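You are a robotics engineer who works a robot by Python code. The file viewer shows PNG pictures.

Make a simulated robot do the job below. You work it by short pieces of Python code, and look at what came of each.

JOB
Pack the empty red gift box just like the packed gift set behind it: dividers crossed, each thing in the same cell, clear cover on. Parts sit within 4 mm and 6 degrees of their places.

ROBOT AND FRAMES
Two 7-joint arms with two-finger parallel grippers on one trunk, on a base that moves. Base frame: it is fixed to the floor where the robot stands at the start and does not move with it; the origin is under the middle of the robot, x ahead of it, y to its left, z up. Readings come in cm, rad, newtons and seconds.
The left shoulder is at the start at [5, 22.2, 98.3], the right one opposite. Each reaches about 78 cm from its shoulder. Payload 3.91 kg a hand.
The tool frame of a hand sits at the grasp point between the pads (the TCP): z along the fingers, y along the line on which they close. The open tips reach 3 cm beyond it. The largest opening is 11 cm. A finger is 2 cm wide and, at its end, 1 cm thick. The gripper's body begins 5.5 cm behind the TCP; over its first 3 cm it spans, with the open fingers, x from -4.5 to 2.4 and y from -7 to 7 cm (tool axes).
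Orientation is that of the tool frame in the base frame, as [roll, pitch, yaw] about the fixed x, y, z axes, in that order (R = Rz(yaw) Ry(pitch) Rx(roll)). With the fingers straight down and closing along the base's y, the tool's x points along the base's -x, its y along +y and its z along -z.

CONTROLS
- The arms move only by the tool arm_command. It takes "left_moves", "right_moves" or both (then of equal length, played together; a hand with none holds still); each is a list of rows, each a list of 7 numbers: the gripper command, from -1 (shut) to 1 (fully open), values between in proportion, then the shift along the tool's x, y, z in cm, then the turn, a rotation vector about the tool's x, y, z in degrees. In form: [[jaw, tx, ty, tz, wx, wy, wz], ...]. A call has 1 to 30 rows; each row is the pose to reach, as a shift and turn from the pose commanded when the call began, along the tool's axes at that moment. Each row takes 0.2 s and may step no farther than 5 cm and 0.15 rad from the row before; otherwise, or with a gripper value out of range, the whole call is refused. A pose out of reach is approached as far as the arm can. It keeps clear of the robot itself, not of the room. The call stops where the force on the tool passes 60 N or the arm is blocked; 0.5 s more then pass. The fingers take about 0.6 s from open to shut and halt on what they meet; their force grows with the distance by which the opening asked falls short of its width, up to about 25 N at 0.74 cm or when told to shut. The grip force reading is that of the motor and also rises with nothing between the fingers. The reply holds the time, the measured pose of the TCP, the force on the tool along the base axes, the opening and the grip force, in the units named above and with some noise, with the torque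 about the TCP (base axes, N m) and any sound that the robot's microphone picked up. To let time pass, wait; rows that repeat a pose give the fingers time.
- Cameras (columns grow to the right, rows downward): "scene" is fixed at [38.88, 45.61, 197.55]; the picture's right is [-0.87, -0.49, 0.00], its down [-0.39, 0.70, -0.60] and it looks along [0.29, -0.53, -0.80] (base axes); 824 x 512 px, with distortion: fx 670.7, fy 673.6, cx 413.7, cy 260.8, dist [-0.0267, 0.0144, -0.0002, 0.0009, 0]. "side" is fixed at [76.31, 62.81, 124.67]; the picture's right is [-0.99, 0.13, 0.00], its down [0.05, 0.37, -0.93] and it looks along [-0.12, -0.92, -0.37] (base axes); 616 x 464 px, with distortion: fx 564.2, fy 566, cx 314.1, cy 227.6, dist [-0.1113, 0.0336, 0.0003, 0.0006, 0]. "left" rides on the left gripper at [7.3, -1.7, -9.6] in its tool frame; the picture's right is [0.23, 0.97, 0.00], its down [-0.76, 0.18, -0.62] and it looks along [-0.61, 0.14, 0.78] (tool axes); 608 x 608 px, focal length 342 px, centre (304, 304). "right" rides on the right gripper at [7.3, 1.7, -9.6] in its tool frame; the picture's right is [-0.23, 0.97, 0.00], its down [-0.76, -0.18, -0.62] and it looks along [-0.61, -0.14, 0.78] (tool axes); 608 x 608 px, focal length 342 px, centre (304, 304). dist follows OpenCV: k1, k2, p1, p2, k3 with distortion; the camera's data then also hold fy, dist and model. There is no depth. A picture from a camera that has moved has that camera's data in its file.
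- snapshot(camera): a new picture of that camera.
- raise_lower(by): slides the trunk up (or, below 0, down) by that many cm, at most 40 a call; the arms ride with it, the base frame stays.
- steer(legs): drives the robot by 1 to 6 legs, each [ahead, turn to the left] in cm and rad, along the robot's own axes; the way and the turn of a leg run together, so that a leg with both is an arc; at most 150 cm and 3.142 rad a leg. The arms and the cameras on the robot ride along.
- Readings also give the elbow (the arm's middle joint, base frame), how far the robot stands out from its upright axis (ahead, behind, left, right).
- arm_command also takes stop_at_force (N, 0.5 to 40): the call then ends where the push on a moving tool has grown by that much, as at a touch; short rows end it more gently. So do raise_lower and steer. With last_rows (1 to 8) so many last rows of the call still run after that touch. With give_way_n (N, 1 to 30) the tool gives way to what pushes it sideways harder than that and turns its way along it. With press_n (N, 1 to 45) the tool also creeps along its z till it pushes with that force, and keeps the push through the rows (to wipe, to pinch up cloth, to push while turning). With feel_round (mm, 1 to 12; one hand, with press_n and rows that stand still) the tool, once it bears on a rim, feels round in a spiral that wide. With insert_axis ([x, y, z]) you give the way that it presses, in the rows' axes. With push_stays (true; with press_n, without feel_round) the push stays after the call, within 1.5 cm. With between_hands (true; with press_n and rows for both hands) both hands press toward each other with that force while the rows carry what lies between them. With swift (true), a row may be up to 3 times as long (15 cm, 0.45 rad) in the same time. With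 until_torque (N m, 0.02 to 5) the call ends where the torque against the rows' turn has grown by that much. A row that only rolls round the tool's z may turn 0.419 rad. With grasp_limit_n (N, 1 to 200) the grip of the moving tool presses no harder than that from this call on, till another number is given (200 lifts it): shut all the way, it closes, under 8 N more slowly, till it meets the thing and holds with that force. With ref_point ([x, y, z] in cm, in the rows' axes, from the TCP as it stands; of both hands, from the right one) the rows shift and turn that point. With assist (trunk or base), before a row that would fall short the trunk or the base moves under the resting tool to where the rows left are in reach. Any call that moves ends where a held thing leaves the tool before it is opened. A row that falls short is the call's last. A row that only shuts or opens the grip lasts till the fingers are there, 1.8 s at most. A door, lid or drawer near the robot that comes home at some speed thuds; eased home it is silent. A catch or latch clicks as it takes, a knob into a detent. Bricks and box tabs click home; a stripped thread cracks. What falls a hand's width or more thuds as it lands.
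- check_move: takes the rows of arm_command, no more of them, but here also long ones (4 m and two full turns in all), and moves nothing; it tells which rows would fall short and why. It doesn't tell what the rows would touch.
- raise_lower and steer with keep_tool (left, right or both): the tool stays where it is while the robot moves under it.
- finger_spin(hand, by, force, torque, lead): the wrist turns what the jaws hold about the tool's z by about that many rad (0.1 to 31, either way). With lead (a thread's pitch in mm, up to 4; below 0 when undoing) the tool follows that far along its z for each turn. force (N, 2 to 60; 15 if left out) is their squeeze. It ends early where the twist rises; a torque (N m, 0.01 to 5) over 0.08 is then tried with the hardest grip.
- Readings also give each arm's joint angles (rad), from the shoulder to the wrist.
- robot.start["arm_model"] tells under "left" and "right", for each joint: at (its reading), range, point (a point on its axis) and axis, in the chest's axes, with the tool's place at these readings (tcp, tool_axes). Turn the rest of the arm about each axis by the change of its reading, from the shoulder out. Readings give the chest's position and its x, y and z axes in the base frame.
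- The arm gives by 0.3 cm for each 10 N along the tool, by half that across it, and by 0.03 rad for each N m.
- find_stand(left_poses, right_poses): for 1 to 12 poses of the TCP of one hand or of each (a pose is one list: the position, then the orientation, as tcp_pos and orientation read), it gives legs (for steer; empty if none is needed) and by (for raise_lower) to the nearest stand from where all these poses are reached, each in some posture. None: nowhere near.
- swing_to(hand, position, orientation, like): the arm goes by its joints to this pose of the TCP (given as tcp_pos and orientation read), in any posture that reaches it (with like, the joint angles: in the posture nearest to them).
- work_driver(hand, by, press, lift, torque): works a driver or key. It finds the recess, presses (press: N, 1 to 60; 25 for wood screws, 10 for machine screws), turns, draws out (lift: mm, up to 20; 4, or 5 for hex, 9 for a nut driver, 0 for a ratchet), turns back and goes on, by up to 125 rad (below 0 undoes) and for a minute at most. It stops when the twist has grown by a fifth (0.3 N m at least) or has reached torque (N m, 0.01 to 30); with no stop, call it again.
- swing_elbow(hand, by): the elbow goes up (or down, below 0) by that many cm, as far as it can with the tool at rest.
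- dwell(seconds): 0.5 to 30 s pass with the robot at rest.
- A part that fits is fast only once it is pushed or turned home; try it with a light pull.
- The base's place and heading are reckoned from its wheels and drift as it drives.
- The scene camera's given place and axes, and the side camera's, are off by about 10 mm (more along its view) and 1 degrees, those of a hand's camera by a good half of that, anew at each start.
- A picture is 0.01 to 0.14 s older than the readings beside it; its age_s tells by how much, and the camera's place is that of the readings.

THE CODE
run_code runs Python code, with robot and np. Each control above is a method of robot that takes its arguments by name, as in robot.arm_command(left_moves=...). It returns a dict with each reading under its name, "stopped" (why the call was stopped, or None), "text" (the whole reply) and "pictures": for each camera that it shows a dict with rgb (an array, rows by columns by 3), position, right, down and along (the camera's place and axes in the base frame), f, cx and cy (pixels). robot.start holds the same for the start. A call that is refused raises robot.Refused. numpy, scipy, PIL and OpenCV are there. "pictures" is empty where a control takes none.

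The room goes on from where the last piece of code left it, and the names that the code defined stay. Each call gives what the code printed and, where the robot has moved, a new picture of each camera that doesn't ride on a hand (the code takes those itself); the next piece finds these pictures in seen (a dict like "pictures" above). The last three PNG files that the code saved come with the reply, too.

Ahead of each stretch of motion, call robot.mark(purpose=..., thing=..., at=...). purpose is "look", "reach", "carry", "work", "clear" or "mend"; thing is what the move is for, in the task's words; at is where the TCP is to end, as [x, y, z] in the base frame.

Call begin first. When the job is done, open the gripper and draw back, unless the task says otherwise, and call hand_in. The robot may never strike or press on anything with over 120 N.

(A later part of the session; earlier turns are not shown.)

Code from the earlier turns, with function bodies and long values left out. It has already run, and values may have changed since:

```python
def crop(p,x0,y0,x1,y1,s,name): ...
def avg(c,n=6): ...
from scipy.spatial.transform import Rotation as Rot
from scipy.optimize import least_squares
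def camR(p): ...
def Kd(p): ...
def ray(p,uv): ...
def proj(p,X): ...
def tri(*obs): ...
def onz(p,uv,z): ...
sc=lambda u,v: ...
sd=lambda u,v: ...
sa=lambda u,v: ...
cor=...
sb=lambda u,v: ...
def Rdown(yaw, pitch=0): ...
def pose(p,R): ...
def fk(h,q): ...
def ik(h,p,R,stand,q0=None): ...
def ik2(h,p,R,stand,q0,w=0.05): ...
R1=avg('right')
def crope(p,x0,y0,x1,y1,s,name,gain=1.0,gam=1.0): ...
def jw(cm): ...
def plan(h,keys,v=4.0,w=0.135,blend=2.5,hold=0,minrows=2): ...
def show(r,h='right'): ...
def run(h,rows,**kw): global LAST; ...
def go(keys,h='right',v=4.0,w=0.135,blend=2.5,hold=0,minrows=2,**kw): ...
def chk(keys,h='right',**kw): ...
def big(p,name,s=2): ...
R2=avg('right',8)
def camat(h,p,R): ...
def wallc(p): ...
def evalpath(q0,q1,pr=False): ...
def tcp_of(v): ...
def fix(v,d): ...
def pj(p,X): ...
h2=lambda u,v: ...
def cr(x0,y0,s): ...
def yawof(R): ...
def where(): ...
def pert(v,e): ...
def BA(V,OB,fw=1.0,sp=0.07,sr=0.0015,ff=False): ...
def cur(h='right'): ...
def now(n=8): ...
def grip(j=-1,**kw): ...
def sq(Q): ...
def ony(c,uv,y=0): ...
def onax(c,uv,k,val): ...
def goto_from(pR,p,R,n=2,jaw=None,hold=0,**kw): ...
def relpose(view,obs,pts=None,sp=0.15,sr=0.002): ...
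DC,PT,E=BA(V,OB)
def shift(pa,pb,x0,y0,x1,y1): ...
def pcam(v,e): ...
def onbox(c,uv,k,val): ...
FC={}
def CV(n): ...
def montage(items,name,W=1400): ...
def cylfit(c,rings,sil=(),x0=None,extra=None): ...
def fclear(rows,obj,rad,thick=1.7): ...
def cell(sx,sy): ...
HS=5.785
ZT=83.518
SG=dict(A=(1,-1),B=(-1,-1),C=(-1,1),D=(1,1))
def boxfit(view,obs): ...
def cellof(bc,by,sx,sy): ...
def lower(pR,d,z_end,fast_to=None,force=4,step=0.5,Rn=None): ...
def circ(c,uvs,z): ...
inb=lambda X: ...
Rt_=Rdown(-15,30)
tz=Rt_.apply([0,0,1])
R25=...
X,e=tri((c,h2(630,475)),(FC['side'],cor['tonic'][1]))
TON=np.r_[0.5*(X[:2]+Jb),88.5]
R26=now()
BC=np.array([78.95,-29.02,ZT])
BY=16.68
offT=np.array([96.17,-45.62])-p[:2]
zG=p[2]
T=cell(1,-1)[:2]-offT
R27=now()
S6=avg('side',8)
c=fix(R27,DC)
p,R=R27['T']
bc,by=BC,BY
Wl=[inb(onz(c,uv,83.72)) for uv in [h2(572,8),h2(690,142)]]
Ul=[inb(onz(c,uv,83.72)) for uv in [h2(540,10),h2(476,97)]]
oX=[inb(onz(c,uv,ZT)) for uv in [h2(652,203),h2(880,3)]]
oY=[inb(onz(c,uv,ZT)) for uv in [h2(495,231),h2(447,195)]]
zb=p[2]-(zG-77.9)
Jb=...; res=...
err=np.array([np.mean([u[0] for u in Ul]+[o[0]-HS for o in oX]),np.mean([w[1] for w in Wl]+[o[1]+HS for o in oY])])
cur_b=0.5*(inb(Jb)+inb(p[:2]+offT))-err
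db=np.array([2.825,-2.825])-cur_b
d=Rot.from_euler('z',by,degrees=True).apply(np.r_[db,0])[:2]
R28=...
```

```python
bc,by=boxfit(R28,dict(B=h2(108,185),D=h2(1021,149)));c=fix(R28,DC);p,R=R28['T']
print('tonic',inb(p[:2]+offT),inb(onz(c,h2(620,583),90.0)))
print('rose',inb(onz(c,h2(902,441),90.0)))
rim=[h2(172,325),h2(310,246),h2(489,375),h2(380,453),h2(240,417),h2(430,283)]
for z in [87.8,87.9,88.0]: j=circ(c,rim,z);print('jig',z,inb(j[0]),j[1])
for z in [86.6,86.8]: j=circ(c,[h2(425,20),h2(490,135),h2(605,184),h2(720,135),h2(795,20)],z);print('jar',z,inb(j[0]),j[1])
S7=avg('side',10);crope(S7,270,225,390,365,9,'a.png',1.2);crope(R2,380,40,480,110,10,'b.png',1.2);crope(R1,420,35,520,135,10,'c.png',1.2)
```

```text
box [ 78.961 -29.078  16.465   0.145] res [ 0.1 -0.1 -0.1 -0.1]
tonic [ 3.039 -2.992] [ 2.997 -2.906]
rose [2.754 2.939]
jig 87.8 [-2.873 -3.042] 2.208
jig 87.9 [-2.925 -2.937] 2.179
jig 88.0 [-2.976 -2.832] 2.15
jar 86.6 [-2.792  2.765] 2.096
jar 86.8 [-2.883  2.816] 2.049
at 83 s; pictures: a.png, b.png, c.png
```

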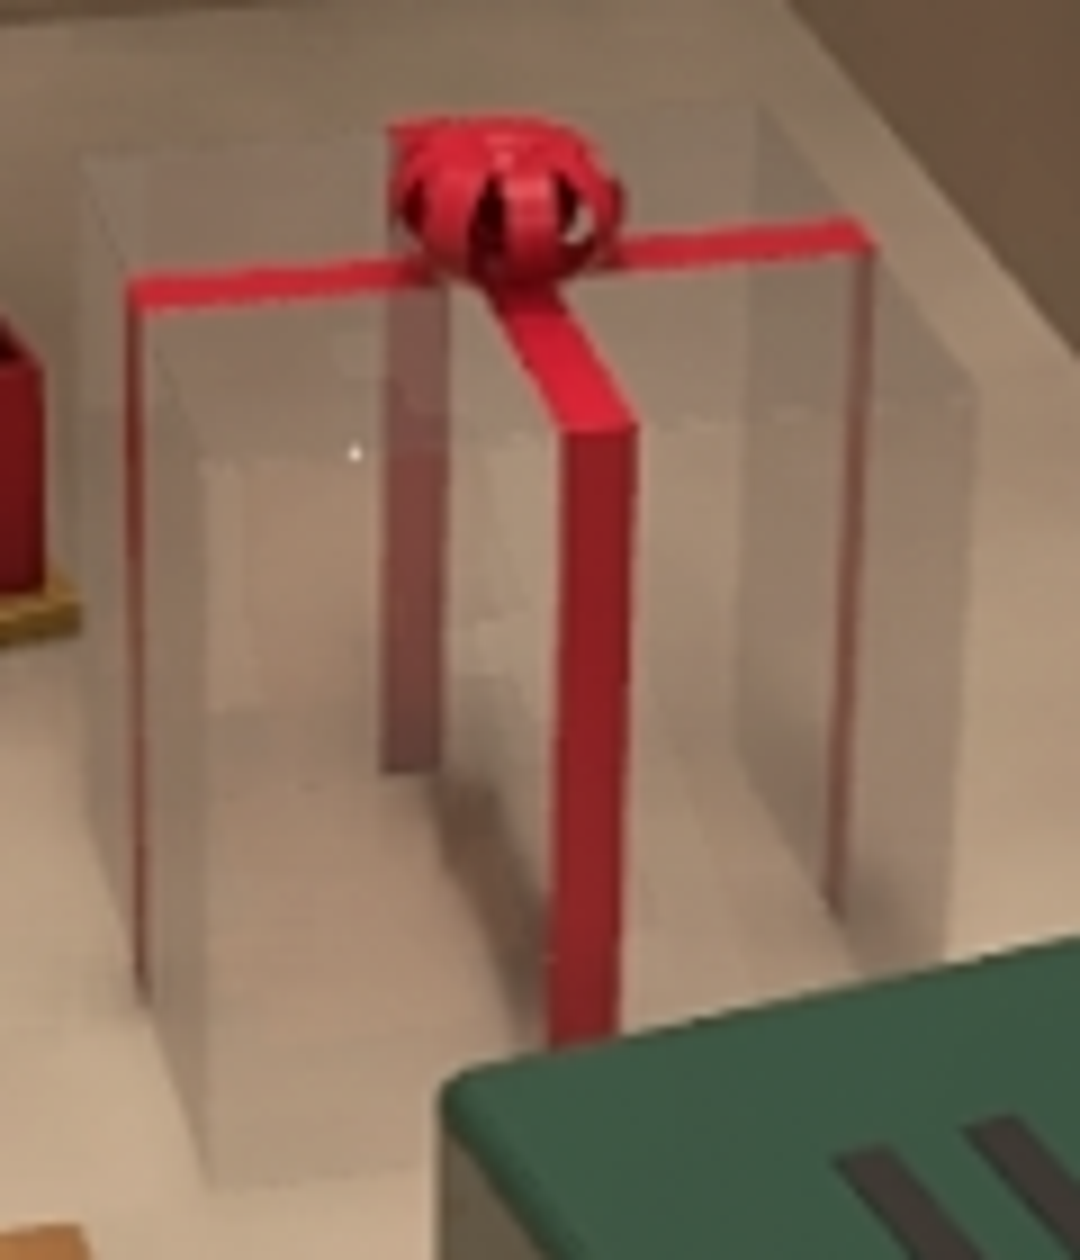

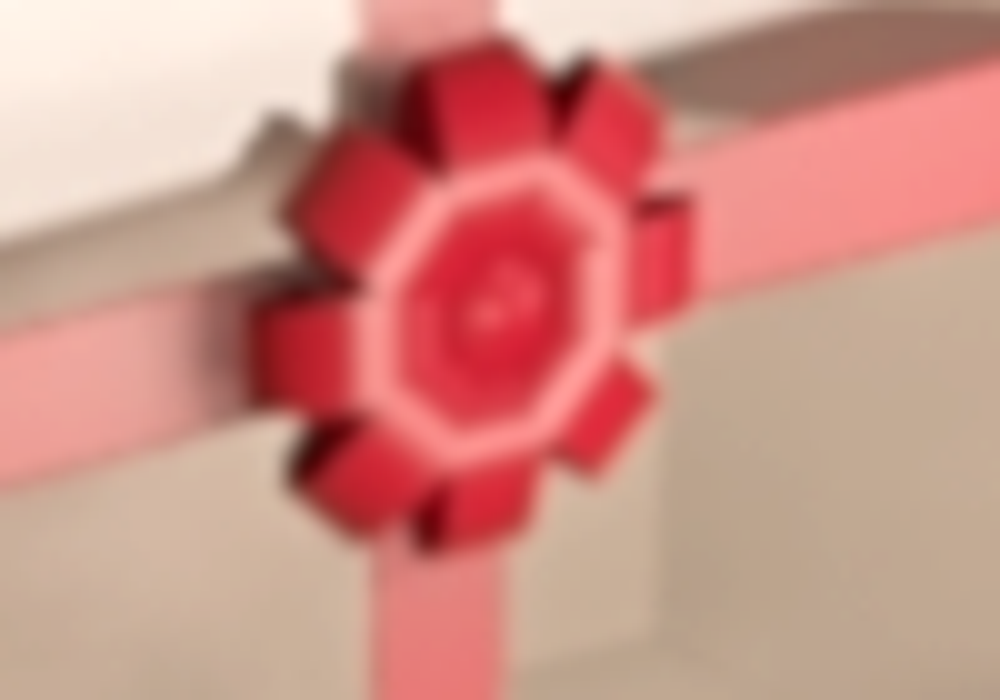

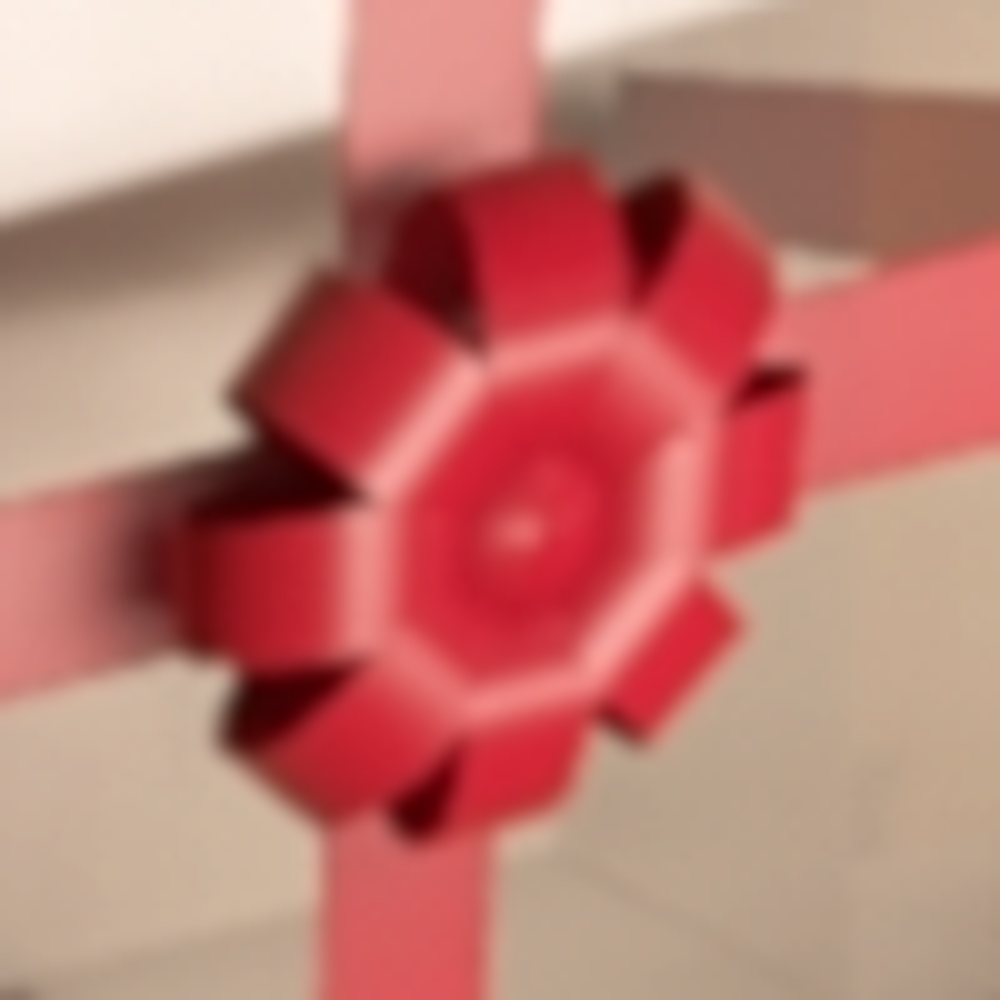

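```python
S8=avg('scene',12);S7=avg('side',12)
crope(S7,185,215,290,310,12,'a.png',1.5);crope(S8,372,230,455,315,14,'b.png',1.5);crope(R28,220,80,400,220,7,'c.png',1.8)
```

```text
at 83 s; pictures: a.png, b.png, c.png
```

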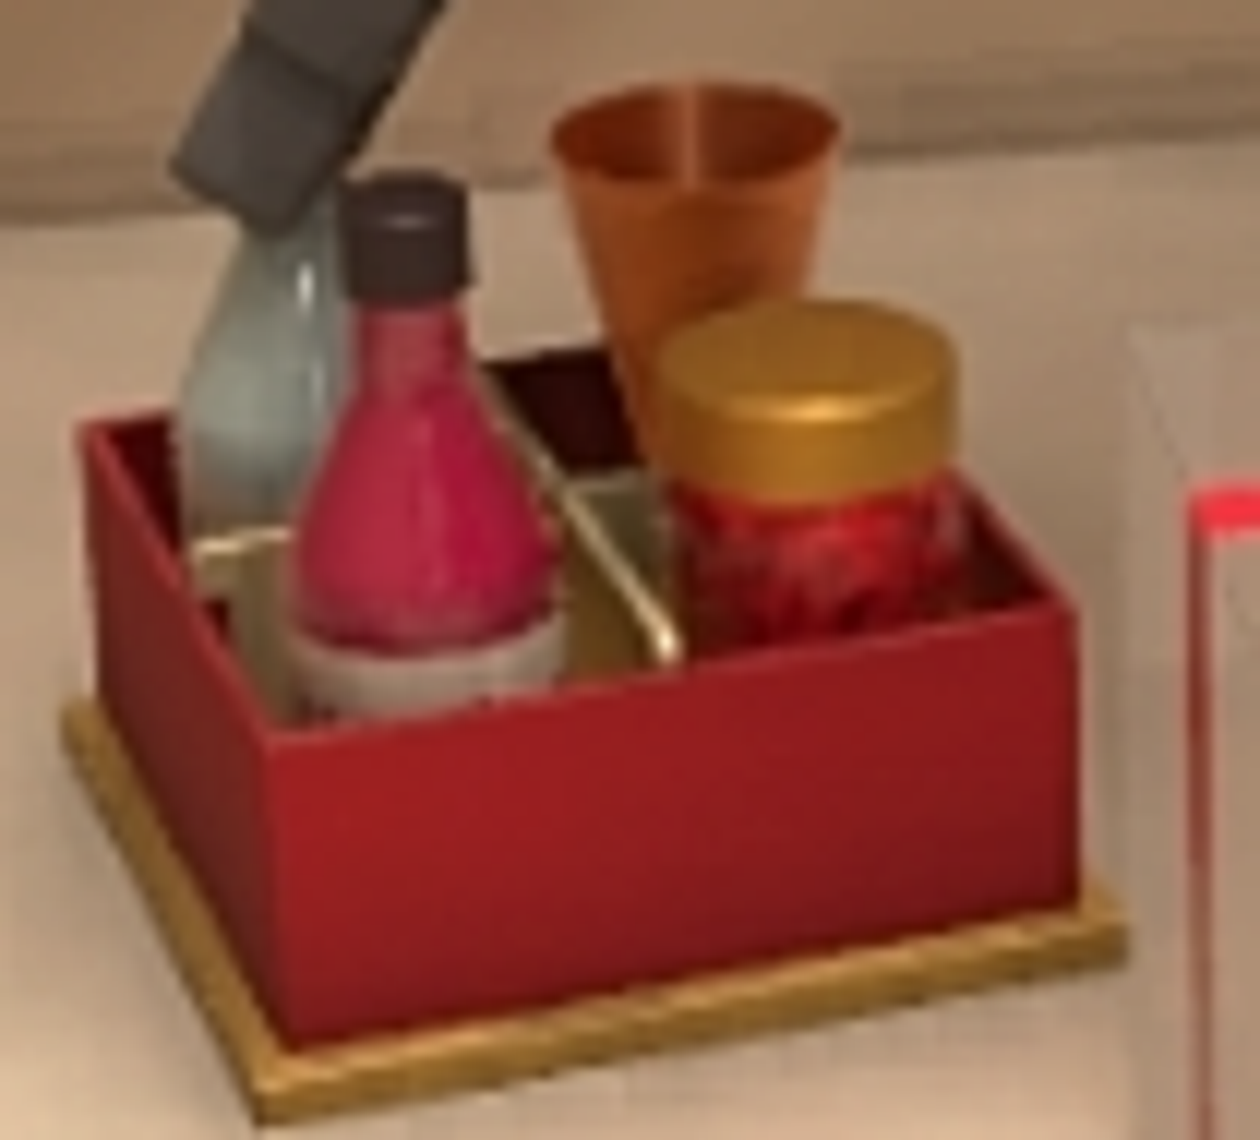

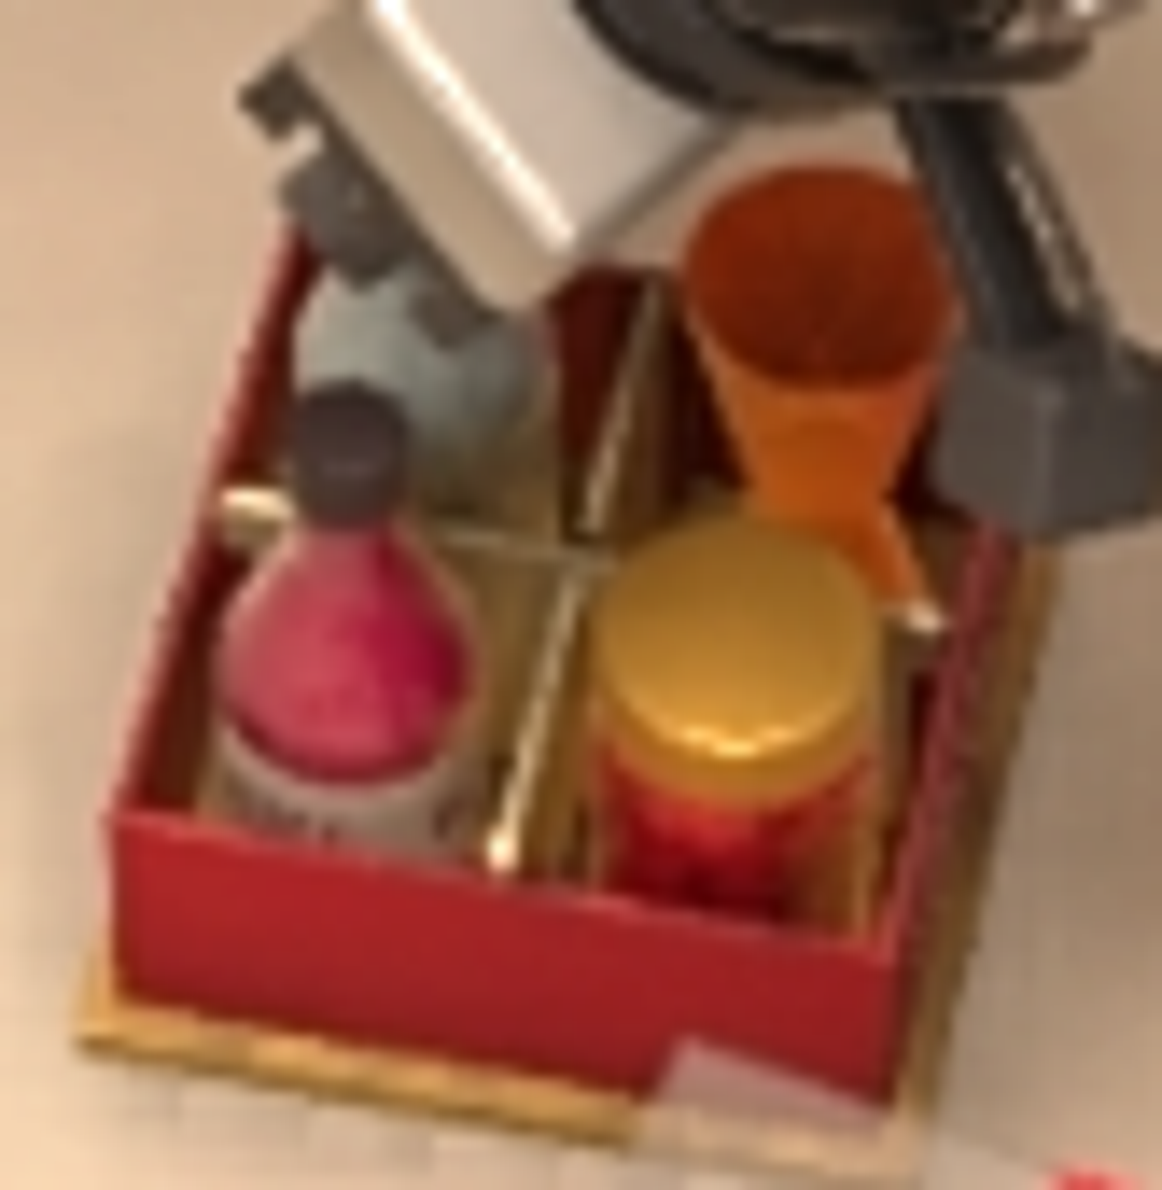

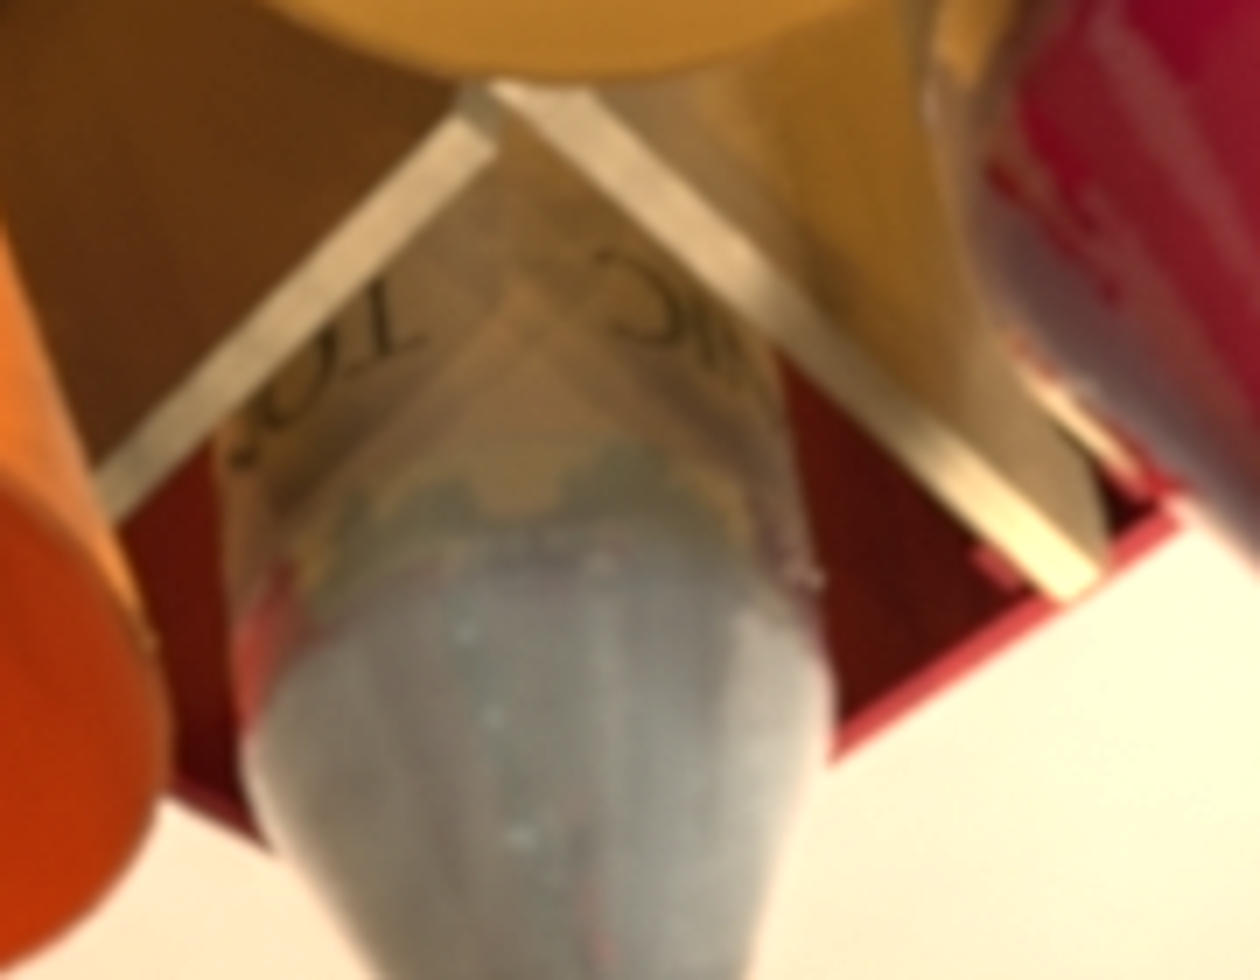

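```python
Rb=Rot.from_euler('z',by,degrees=True);corner=lambda k:bc+Rb.apply([SG[k][0]*HS,SG[k][1]*HS,0])
def refit(cam,obs):
    X=np.array([corner(k) for k in obs]);uv=np.array(list(obs.values()))
    s=least_squares(lambda e:np.r_[(proj(pcam(cam,e),X)-uv).ravel()/0.2,e[:3]/0.5,e[3:]/0.005],np.zeros(6),x_scale='jac');print('refit',np.round(s.fun[:-6]*0.2,2));return pcam(cam,s.x)
s12=cr(185,215,12);SC=refit(FC['side'],dict(A=s12(78,425),D=s12(268,742),C=s12(1076,603)))
def tang(c,uv,x):
    o,v=ray(c,uv);n=np.array([-v[1],v[0]]);n/=np.linalg.norm(n);return n@(x-o[:2])
rc=cellof(bc,by,1,1)[:2];tc=cellof(bc,by,1,-1)[:2]
print('rose side',tang(SC,s12(289,610),rc),tang(SC,s12(563,610),rc),'tonic side',tang(SC,s12(178,480),tc))
print('jar',tang(SC,s12(660,400),cellof(bc,by,-1,1)[:2]),tang(SC,s12(957,400),cellof(bc,by,-1,1)[:2]),'jig',tang(SC,s12(550,140),cellof(bc,by,-1,-1)[:2]),tang(SC,s12(843,128),cellof(bc,by,-1,-1)[:2]))
g=cr(220,80,7);print('tonic hand',tang(c,g(213,470),tc),tang(c,g(797,450),tc))
rr=0.5*(abs(tang(SC,s12(289,610),rc))+abs(tang(SC,s12(563,610),rc)))
s=least_squares(lambda x:[abs(tang(SC,s12(178,480),x))-rr,tang(c,g(213,470),x)+tang(c,g(797,450),x)],tc);print(rr,inb(s.x))
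```

```text
refit [ 0.24 -0.05 -0.11  0.08 -0.13 -0.03]
rose side -1.8382908236129372 1.9536837418488702 tonic side -2.11219565384307
jar -2.000584301795 2.1814993311209245 jig -1.9058749345120116 2.4010186669853306
tonic hand 1.899831999087821 -2.034116050551324
1.8959872827309037 [ 3.03  -2.903]
at 83 s; pictures: none, as the robot has not moved
```

```python
p,R=cur();d=Rb.apply([-0.22,0.07,0])
robot.mark(purpose='carry',thing='tonic bottle',at=[81.45,-30.7,90.95])
rows=[[-1]+[float(x) for x in np.r_[R.inv().apply(v),0,0,0]] for v in [d*0.5+[0,0,0.15],d+[0,0,0.12],d+[0,0,-0.1],d+[0,0,-0.3]]]
run('right',rows,stop_at_force=3);where();R29=now();S7=avg('side',12)
crope(S7,185,215,290,310,12,'a.png',1.5);big(R29,'r.png')
```

```text
t 84.9 stop stopped in row 4 (right hand): the force on the tool changed by as much as was asked; the commanded pose now lies on the row's line, as far along as the tool got | tcp [81.66, -30.63, 90.95] yaw -14.92 z [0.487, -0.131, -0.864] F [-0.2, 0.3, 0.4] T [-0.01, -0.03, -0.02] open 1.8 grip 24.7 elbow [50.06, -46.74, 108.19] q [1.274, 1.241, -1.342, 1.915, -2.142, 1.29, -2.051]
  >> right joints allow a turn about the tool's z of: [5.76, -0.873]
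  >> stopped in row 4 (right hand): the force on the tool changed by as much as was asked; the commanded pose now lies on the row's line, as far along as the tool got
TCP [ 81.54  -30.649  91.   ] yaw -14.89 z [ 0.487 -0.13  -0.864]
at 85 s; pictures: scene, side, a.png, r.png
```

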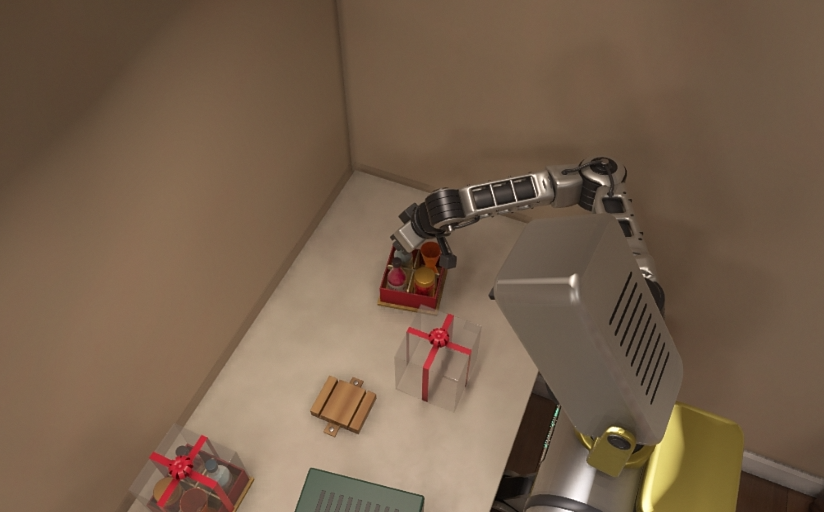

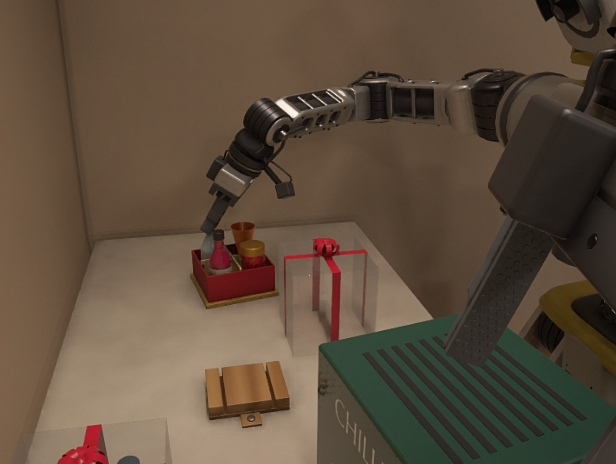

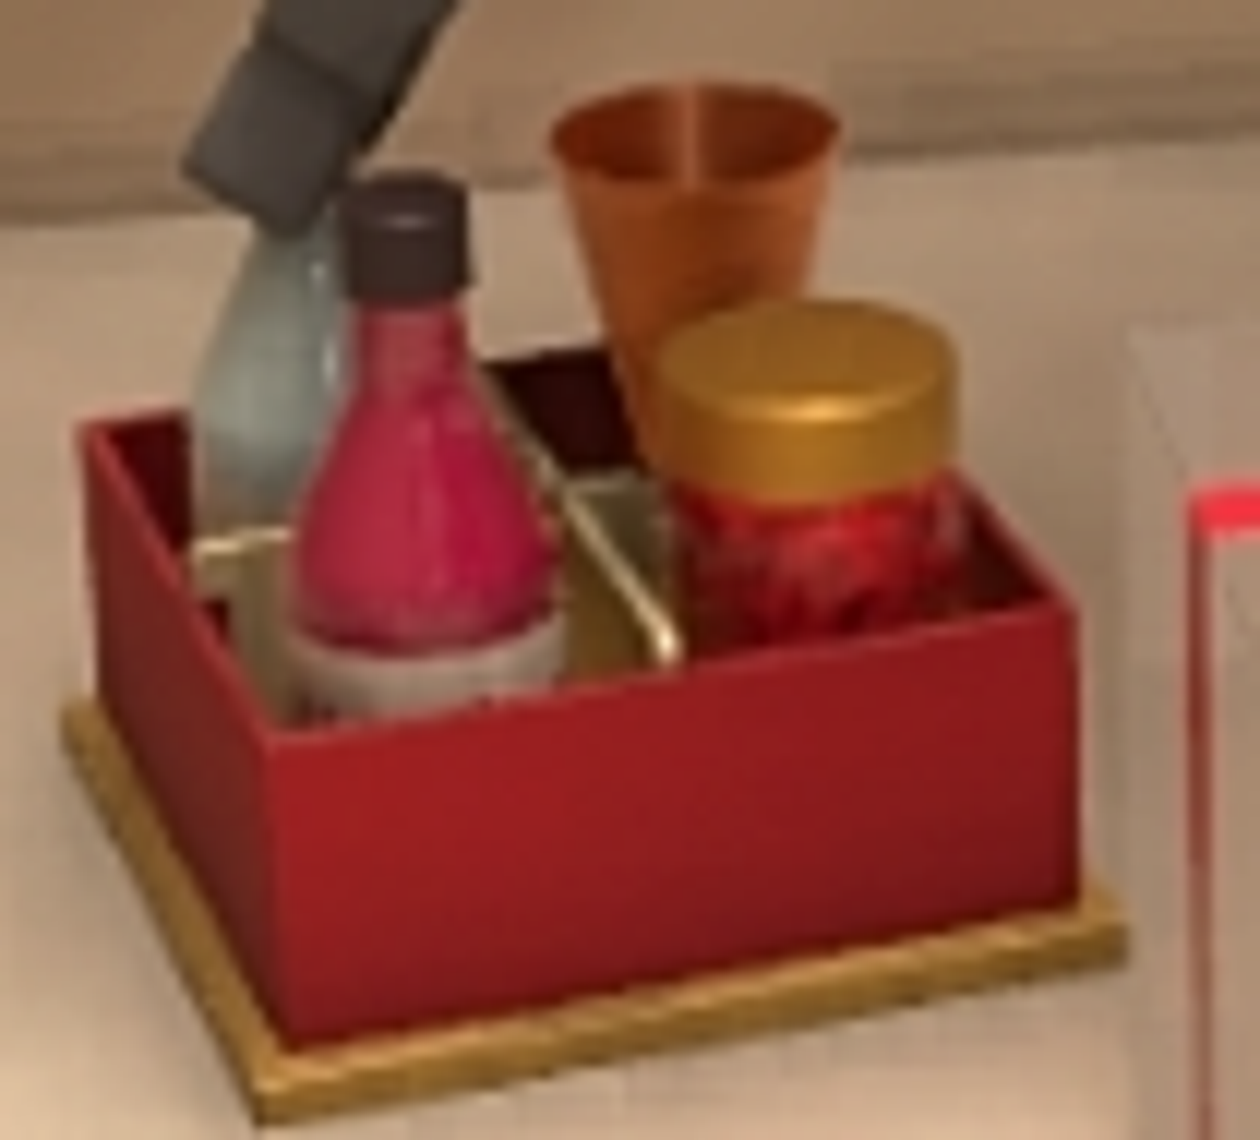

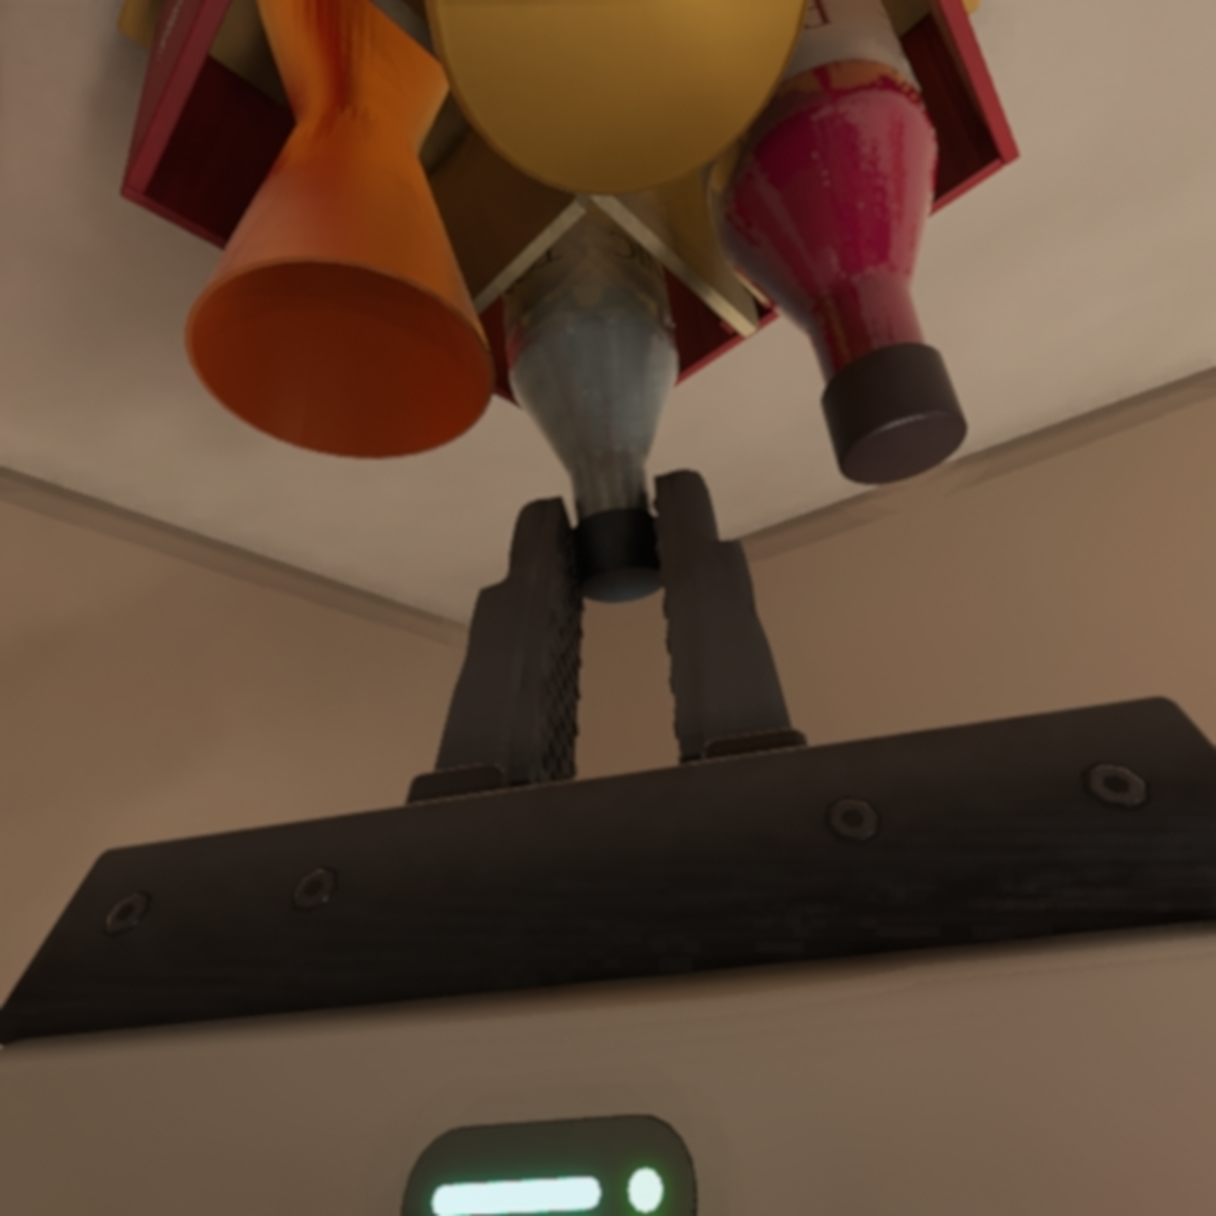

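```python
cv=np.mean([PT[k] for k in ['rXm','rXp','rYm','rYp']],0);a_=PT['rXp']-PT['rXm'];b_=PT['rYp']-PT['rYm']
CY=0.5*(np.degrees(np.arctan2(a_[1],a_[0]))+np.degrees(np.arctan2(-b_[0],b_[1])));print(cv,CY,np.linalg.norm(a_),np.linalg.norm(b_),PT['bow'],PT['rYpb'])
p,R=cur();tz=R.apply([0,0,1])
keys=[(p-tz*2.5+[0,0,2],None,jw(3.4)),([74,-23,99],Rdown(-45,12),jw(4.5)),([cv[0]+0.6,cv[1]-0.8,99.5],Rdown(CY-88),jw(5.6)),([cv[0],cv[1],97.5],Rdown(CY-90),None)]
res=robot.check_move(right_moves=plan('right',keys,v=3.4))['text'];print(res)
if 'every row' in res:
    robot.mark(purpose='clear',thing='tonic bottle',at=[80.3,-30.3,95.2])
    grip(jw(3.4))
    robot.mark(purpose='reach',thing='clear cover',at=[float(cv[0]),float(cv[1]),94.0])
    go(keys,v=3.4);where();R30=now();big(R30,'r.png')
    S9=avg('side',12);S10=avg('scene',12);crope(S9,185,215,290,310,12,'a.png',1.5)
```

```text
[ 64.823 -12.712  90.708] 5.508563804360944 12.213987531374686 12.188011189177937 [ 64.84  -12.654  92.425] [64.259 -6.652 77.87 ]
every row is in reach
t 85.5 stop None | tcp [81.66, -30.63, 90.94] yaw -14.92 z [0.487, -0.131, -0.864] F [-0.8, -0.2, 0.3] T [0.01, 0.01, -0.03] open 3.38 grip 0.0 elbow [50.06, -46.74, 108.19] q [1.274, 1.241, -1.342, 1.915, -2.142, 1.29, -2.051]
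  >> right joints allow a turn about the tool's z of: [5.76, -0.873]
t 88.7 stop None | tcp [64.83, -12.73, 97.57] yaw -84.32 z [-0.0, -0.004, -1.0] F [0.4, 0.4, -0.1] T [0.03, 0.01, 0.0] open 5.62 grip 0.1 elbow [58.82, -39.87, 107.86] q [1.391, 0.862, -1.157, 2.203, -1.503, 1.868, -0.243]
  >> right joints allow a turn about the tool's z of: [3.142, -2.618]
TCP [ 64.81  -12.734  97.569] yaw -84.49 z [-0.001 -0.005 -1.   ]
at 89 s; pictures: scene, side, r.png, a.png
```

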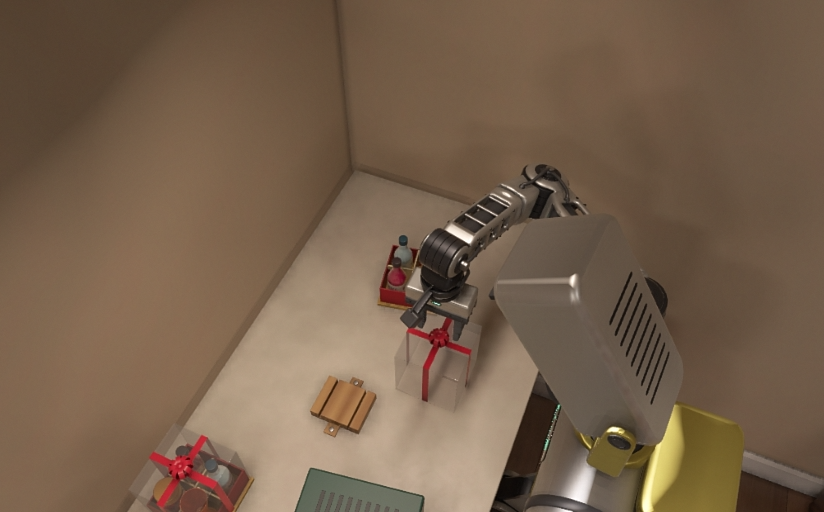

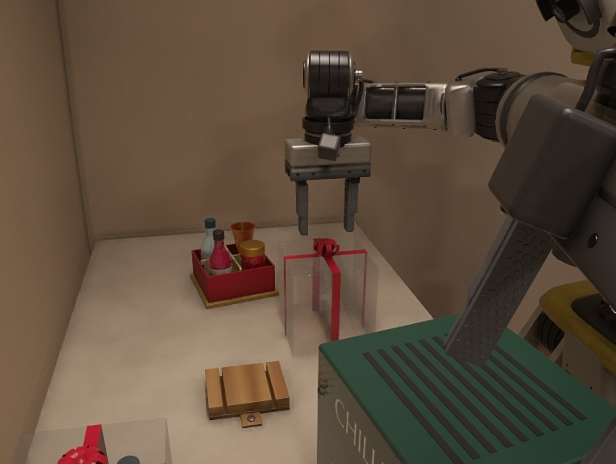

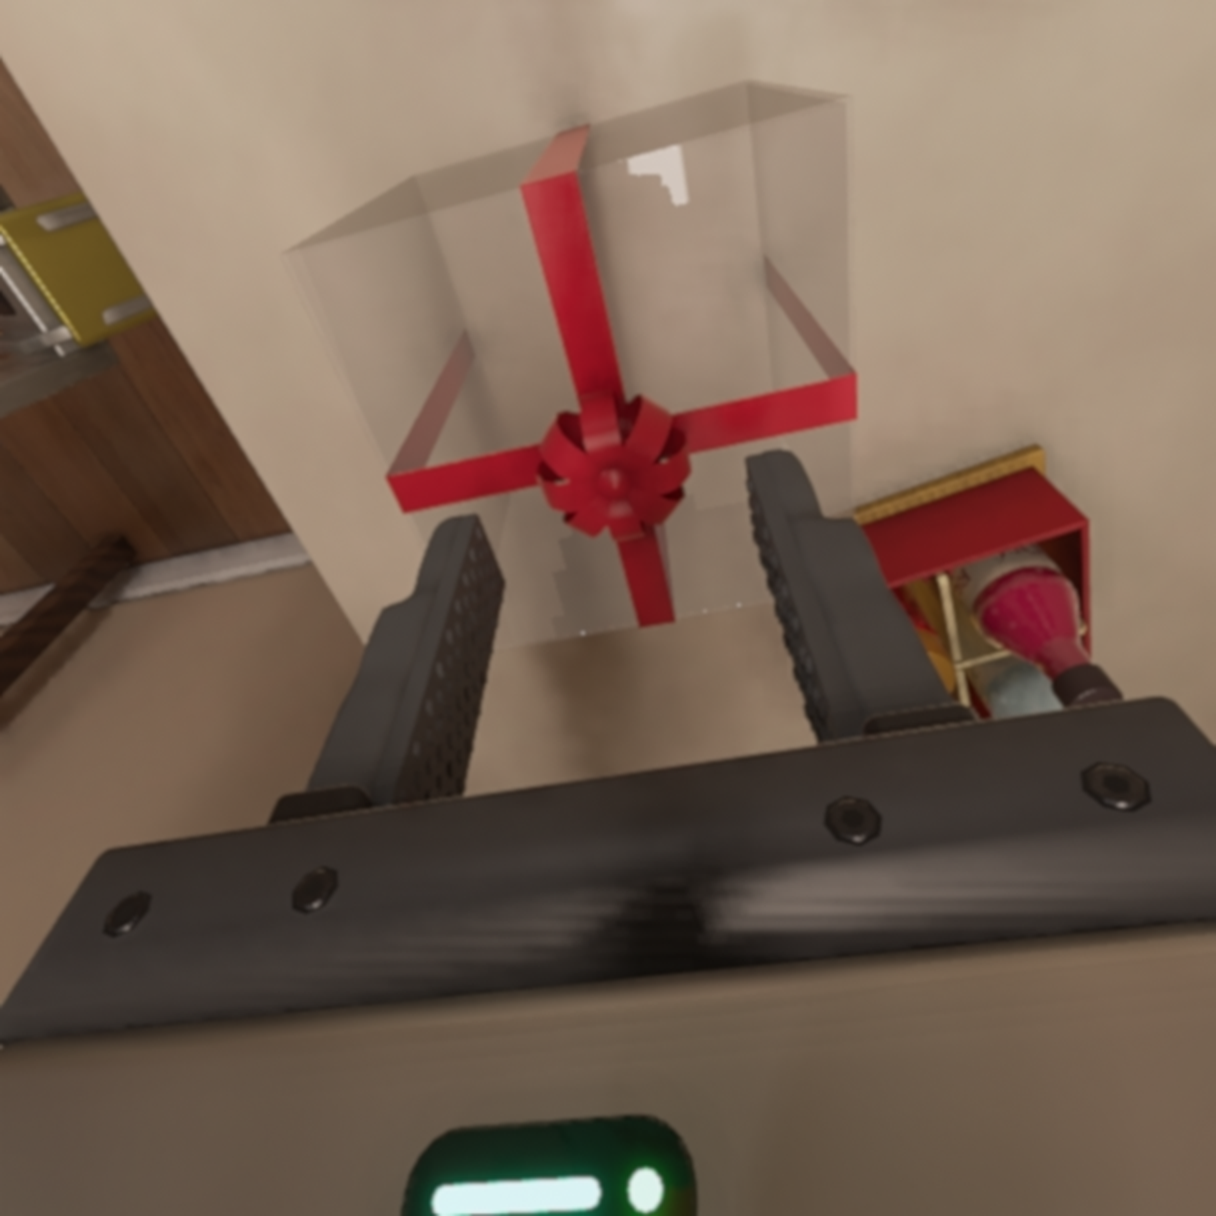

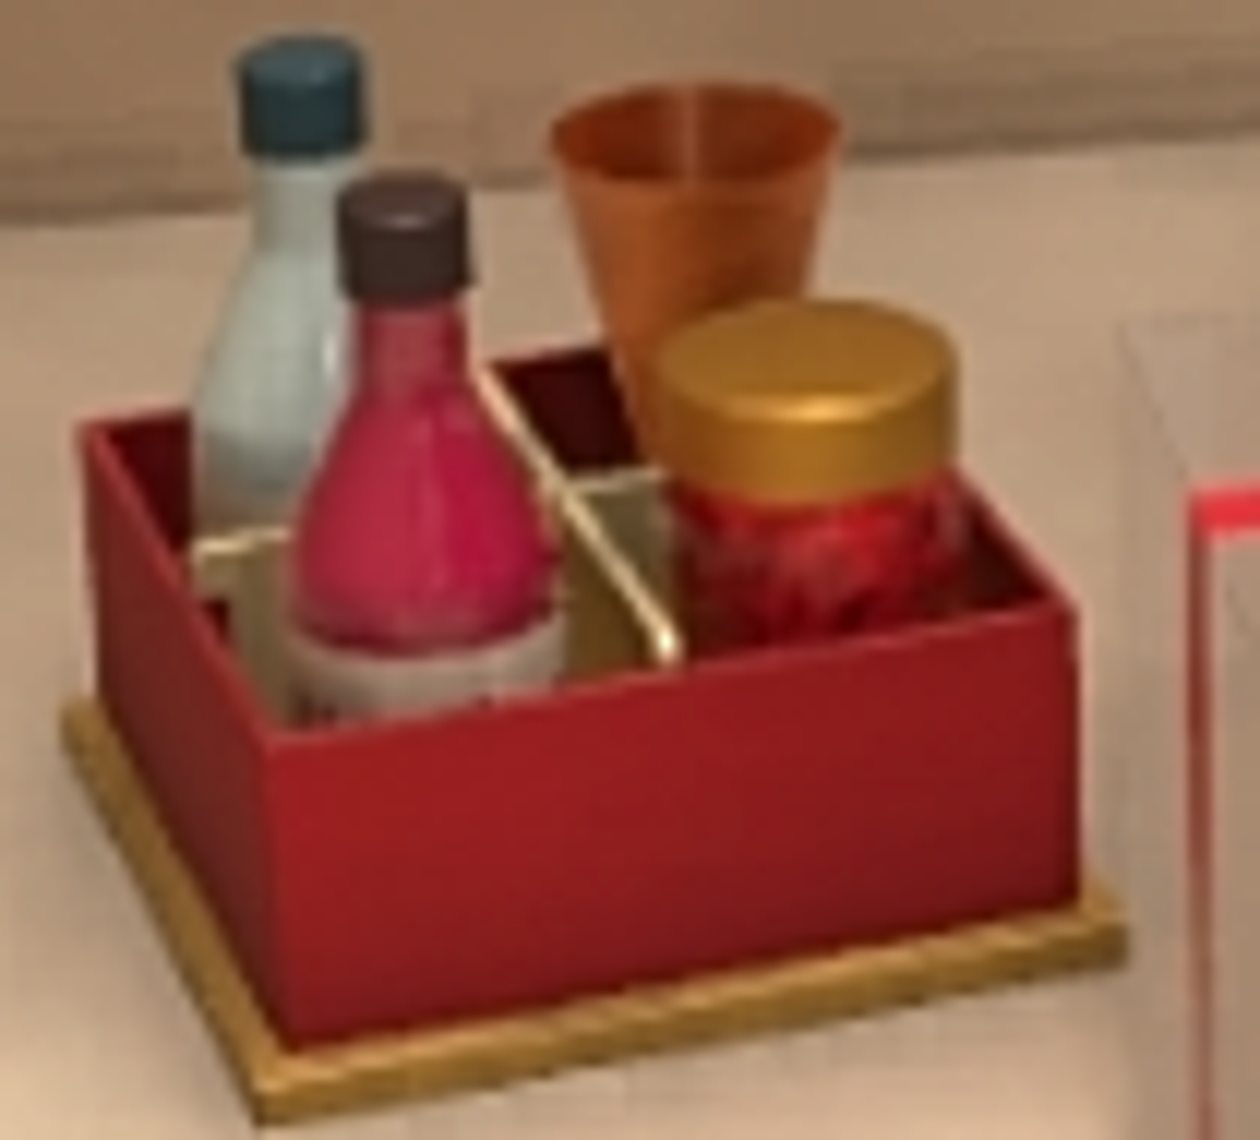

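```python
HC=6.1;HH=12.85
CM=dict(rYp=[0,HC,0],rYm=[0,-HC,0],rXm=[-HC,0,0],rXp=[HC,0,0],rYpb=[0,HC,-HH],cDb=[6.07,6.07,-HH],cCb=[-6.07,6.07,-HH],cD=[6.07,6.07,0],cC=[-6.07,6.07,0])
def coverfit(c,obs,x0,tilt=0.003):
    X=np.array([CM[k] for k in obs],float);uv=np.array(list(obs.values()))
    f=lambda x:np.r_[(pj(c,x[:3]+Rot.from_euler('xyz',x[3:]).apply(X))-uv).ravel()/0.4,x[3:5]/tilt]
    s=least_squares(f,x0,x_scale='jac');print('cover',s.x[:3],np.degrees(s.x[3:]),'res',np.round(s.fun[:-2]*.4,1));return s.x
c=fix(R30,DC);p,R=R30['T']
x=coverfit(c,dict(rYp=h2(549,180),rYm=h2(657,624),rXm=h2(396,494),rXp=h2(857,396),rYpb=h2(573,129),cDb=h2(749,80),cCb=h2(414,176),cD=h2(849,96),cC=h2(286,252)),np.r_[cv,0,0,np.radians(CY)])
goto_from((p,R),[x[0],x[1],x[2]+3.3],Rdown(np.degrees(x[5])-90),n=3,jaw=jw(4.8),hold=1)
R31=now();where();big(R31,'r.png');S=avg('side',6);crope(S,290,200,365,275,12,'a.png',1.4)
```

```text
cover [ 64.757 -12.762  90.728] [-0.165  0.007  5.498] res [ 0.  -0.6  0.3 -1.   0.4 -0.3 -0.8 -0.5  1.   0.  -0.6  0.4  0.3 -0.   1.2  0.6 -1.5  1.1]
t 89.7 stop None | tcp [64.74, -12.83, 93.84] yaw -84.37 z [0.007, -0.0, -1.0] F [1.0, -0.3, 3.4] T [-0.03, 0.08, 0.01] open 4.8 grip 0.0 elbow [58.03, -40.13, 107.02] q [1.326, 0.89, -1.23, 2.229, -1.606, 1.78, -0.262]
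  >> right joints allow a turn about the tool's z of: [3.142, -2.618]
TCP [ 64.662 -12.797  93.974] yaw -84.46 z [ 0.005 -0.    -1.   ]
at 90 s; pictures: scene, side, r.png, a.png
```

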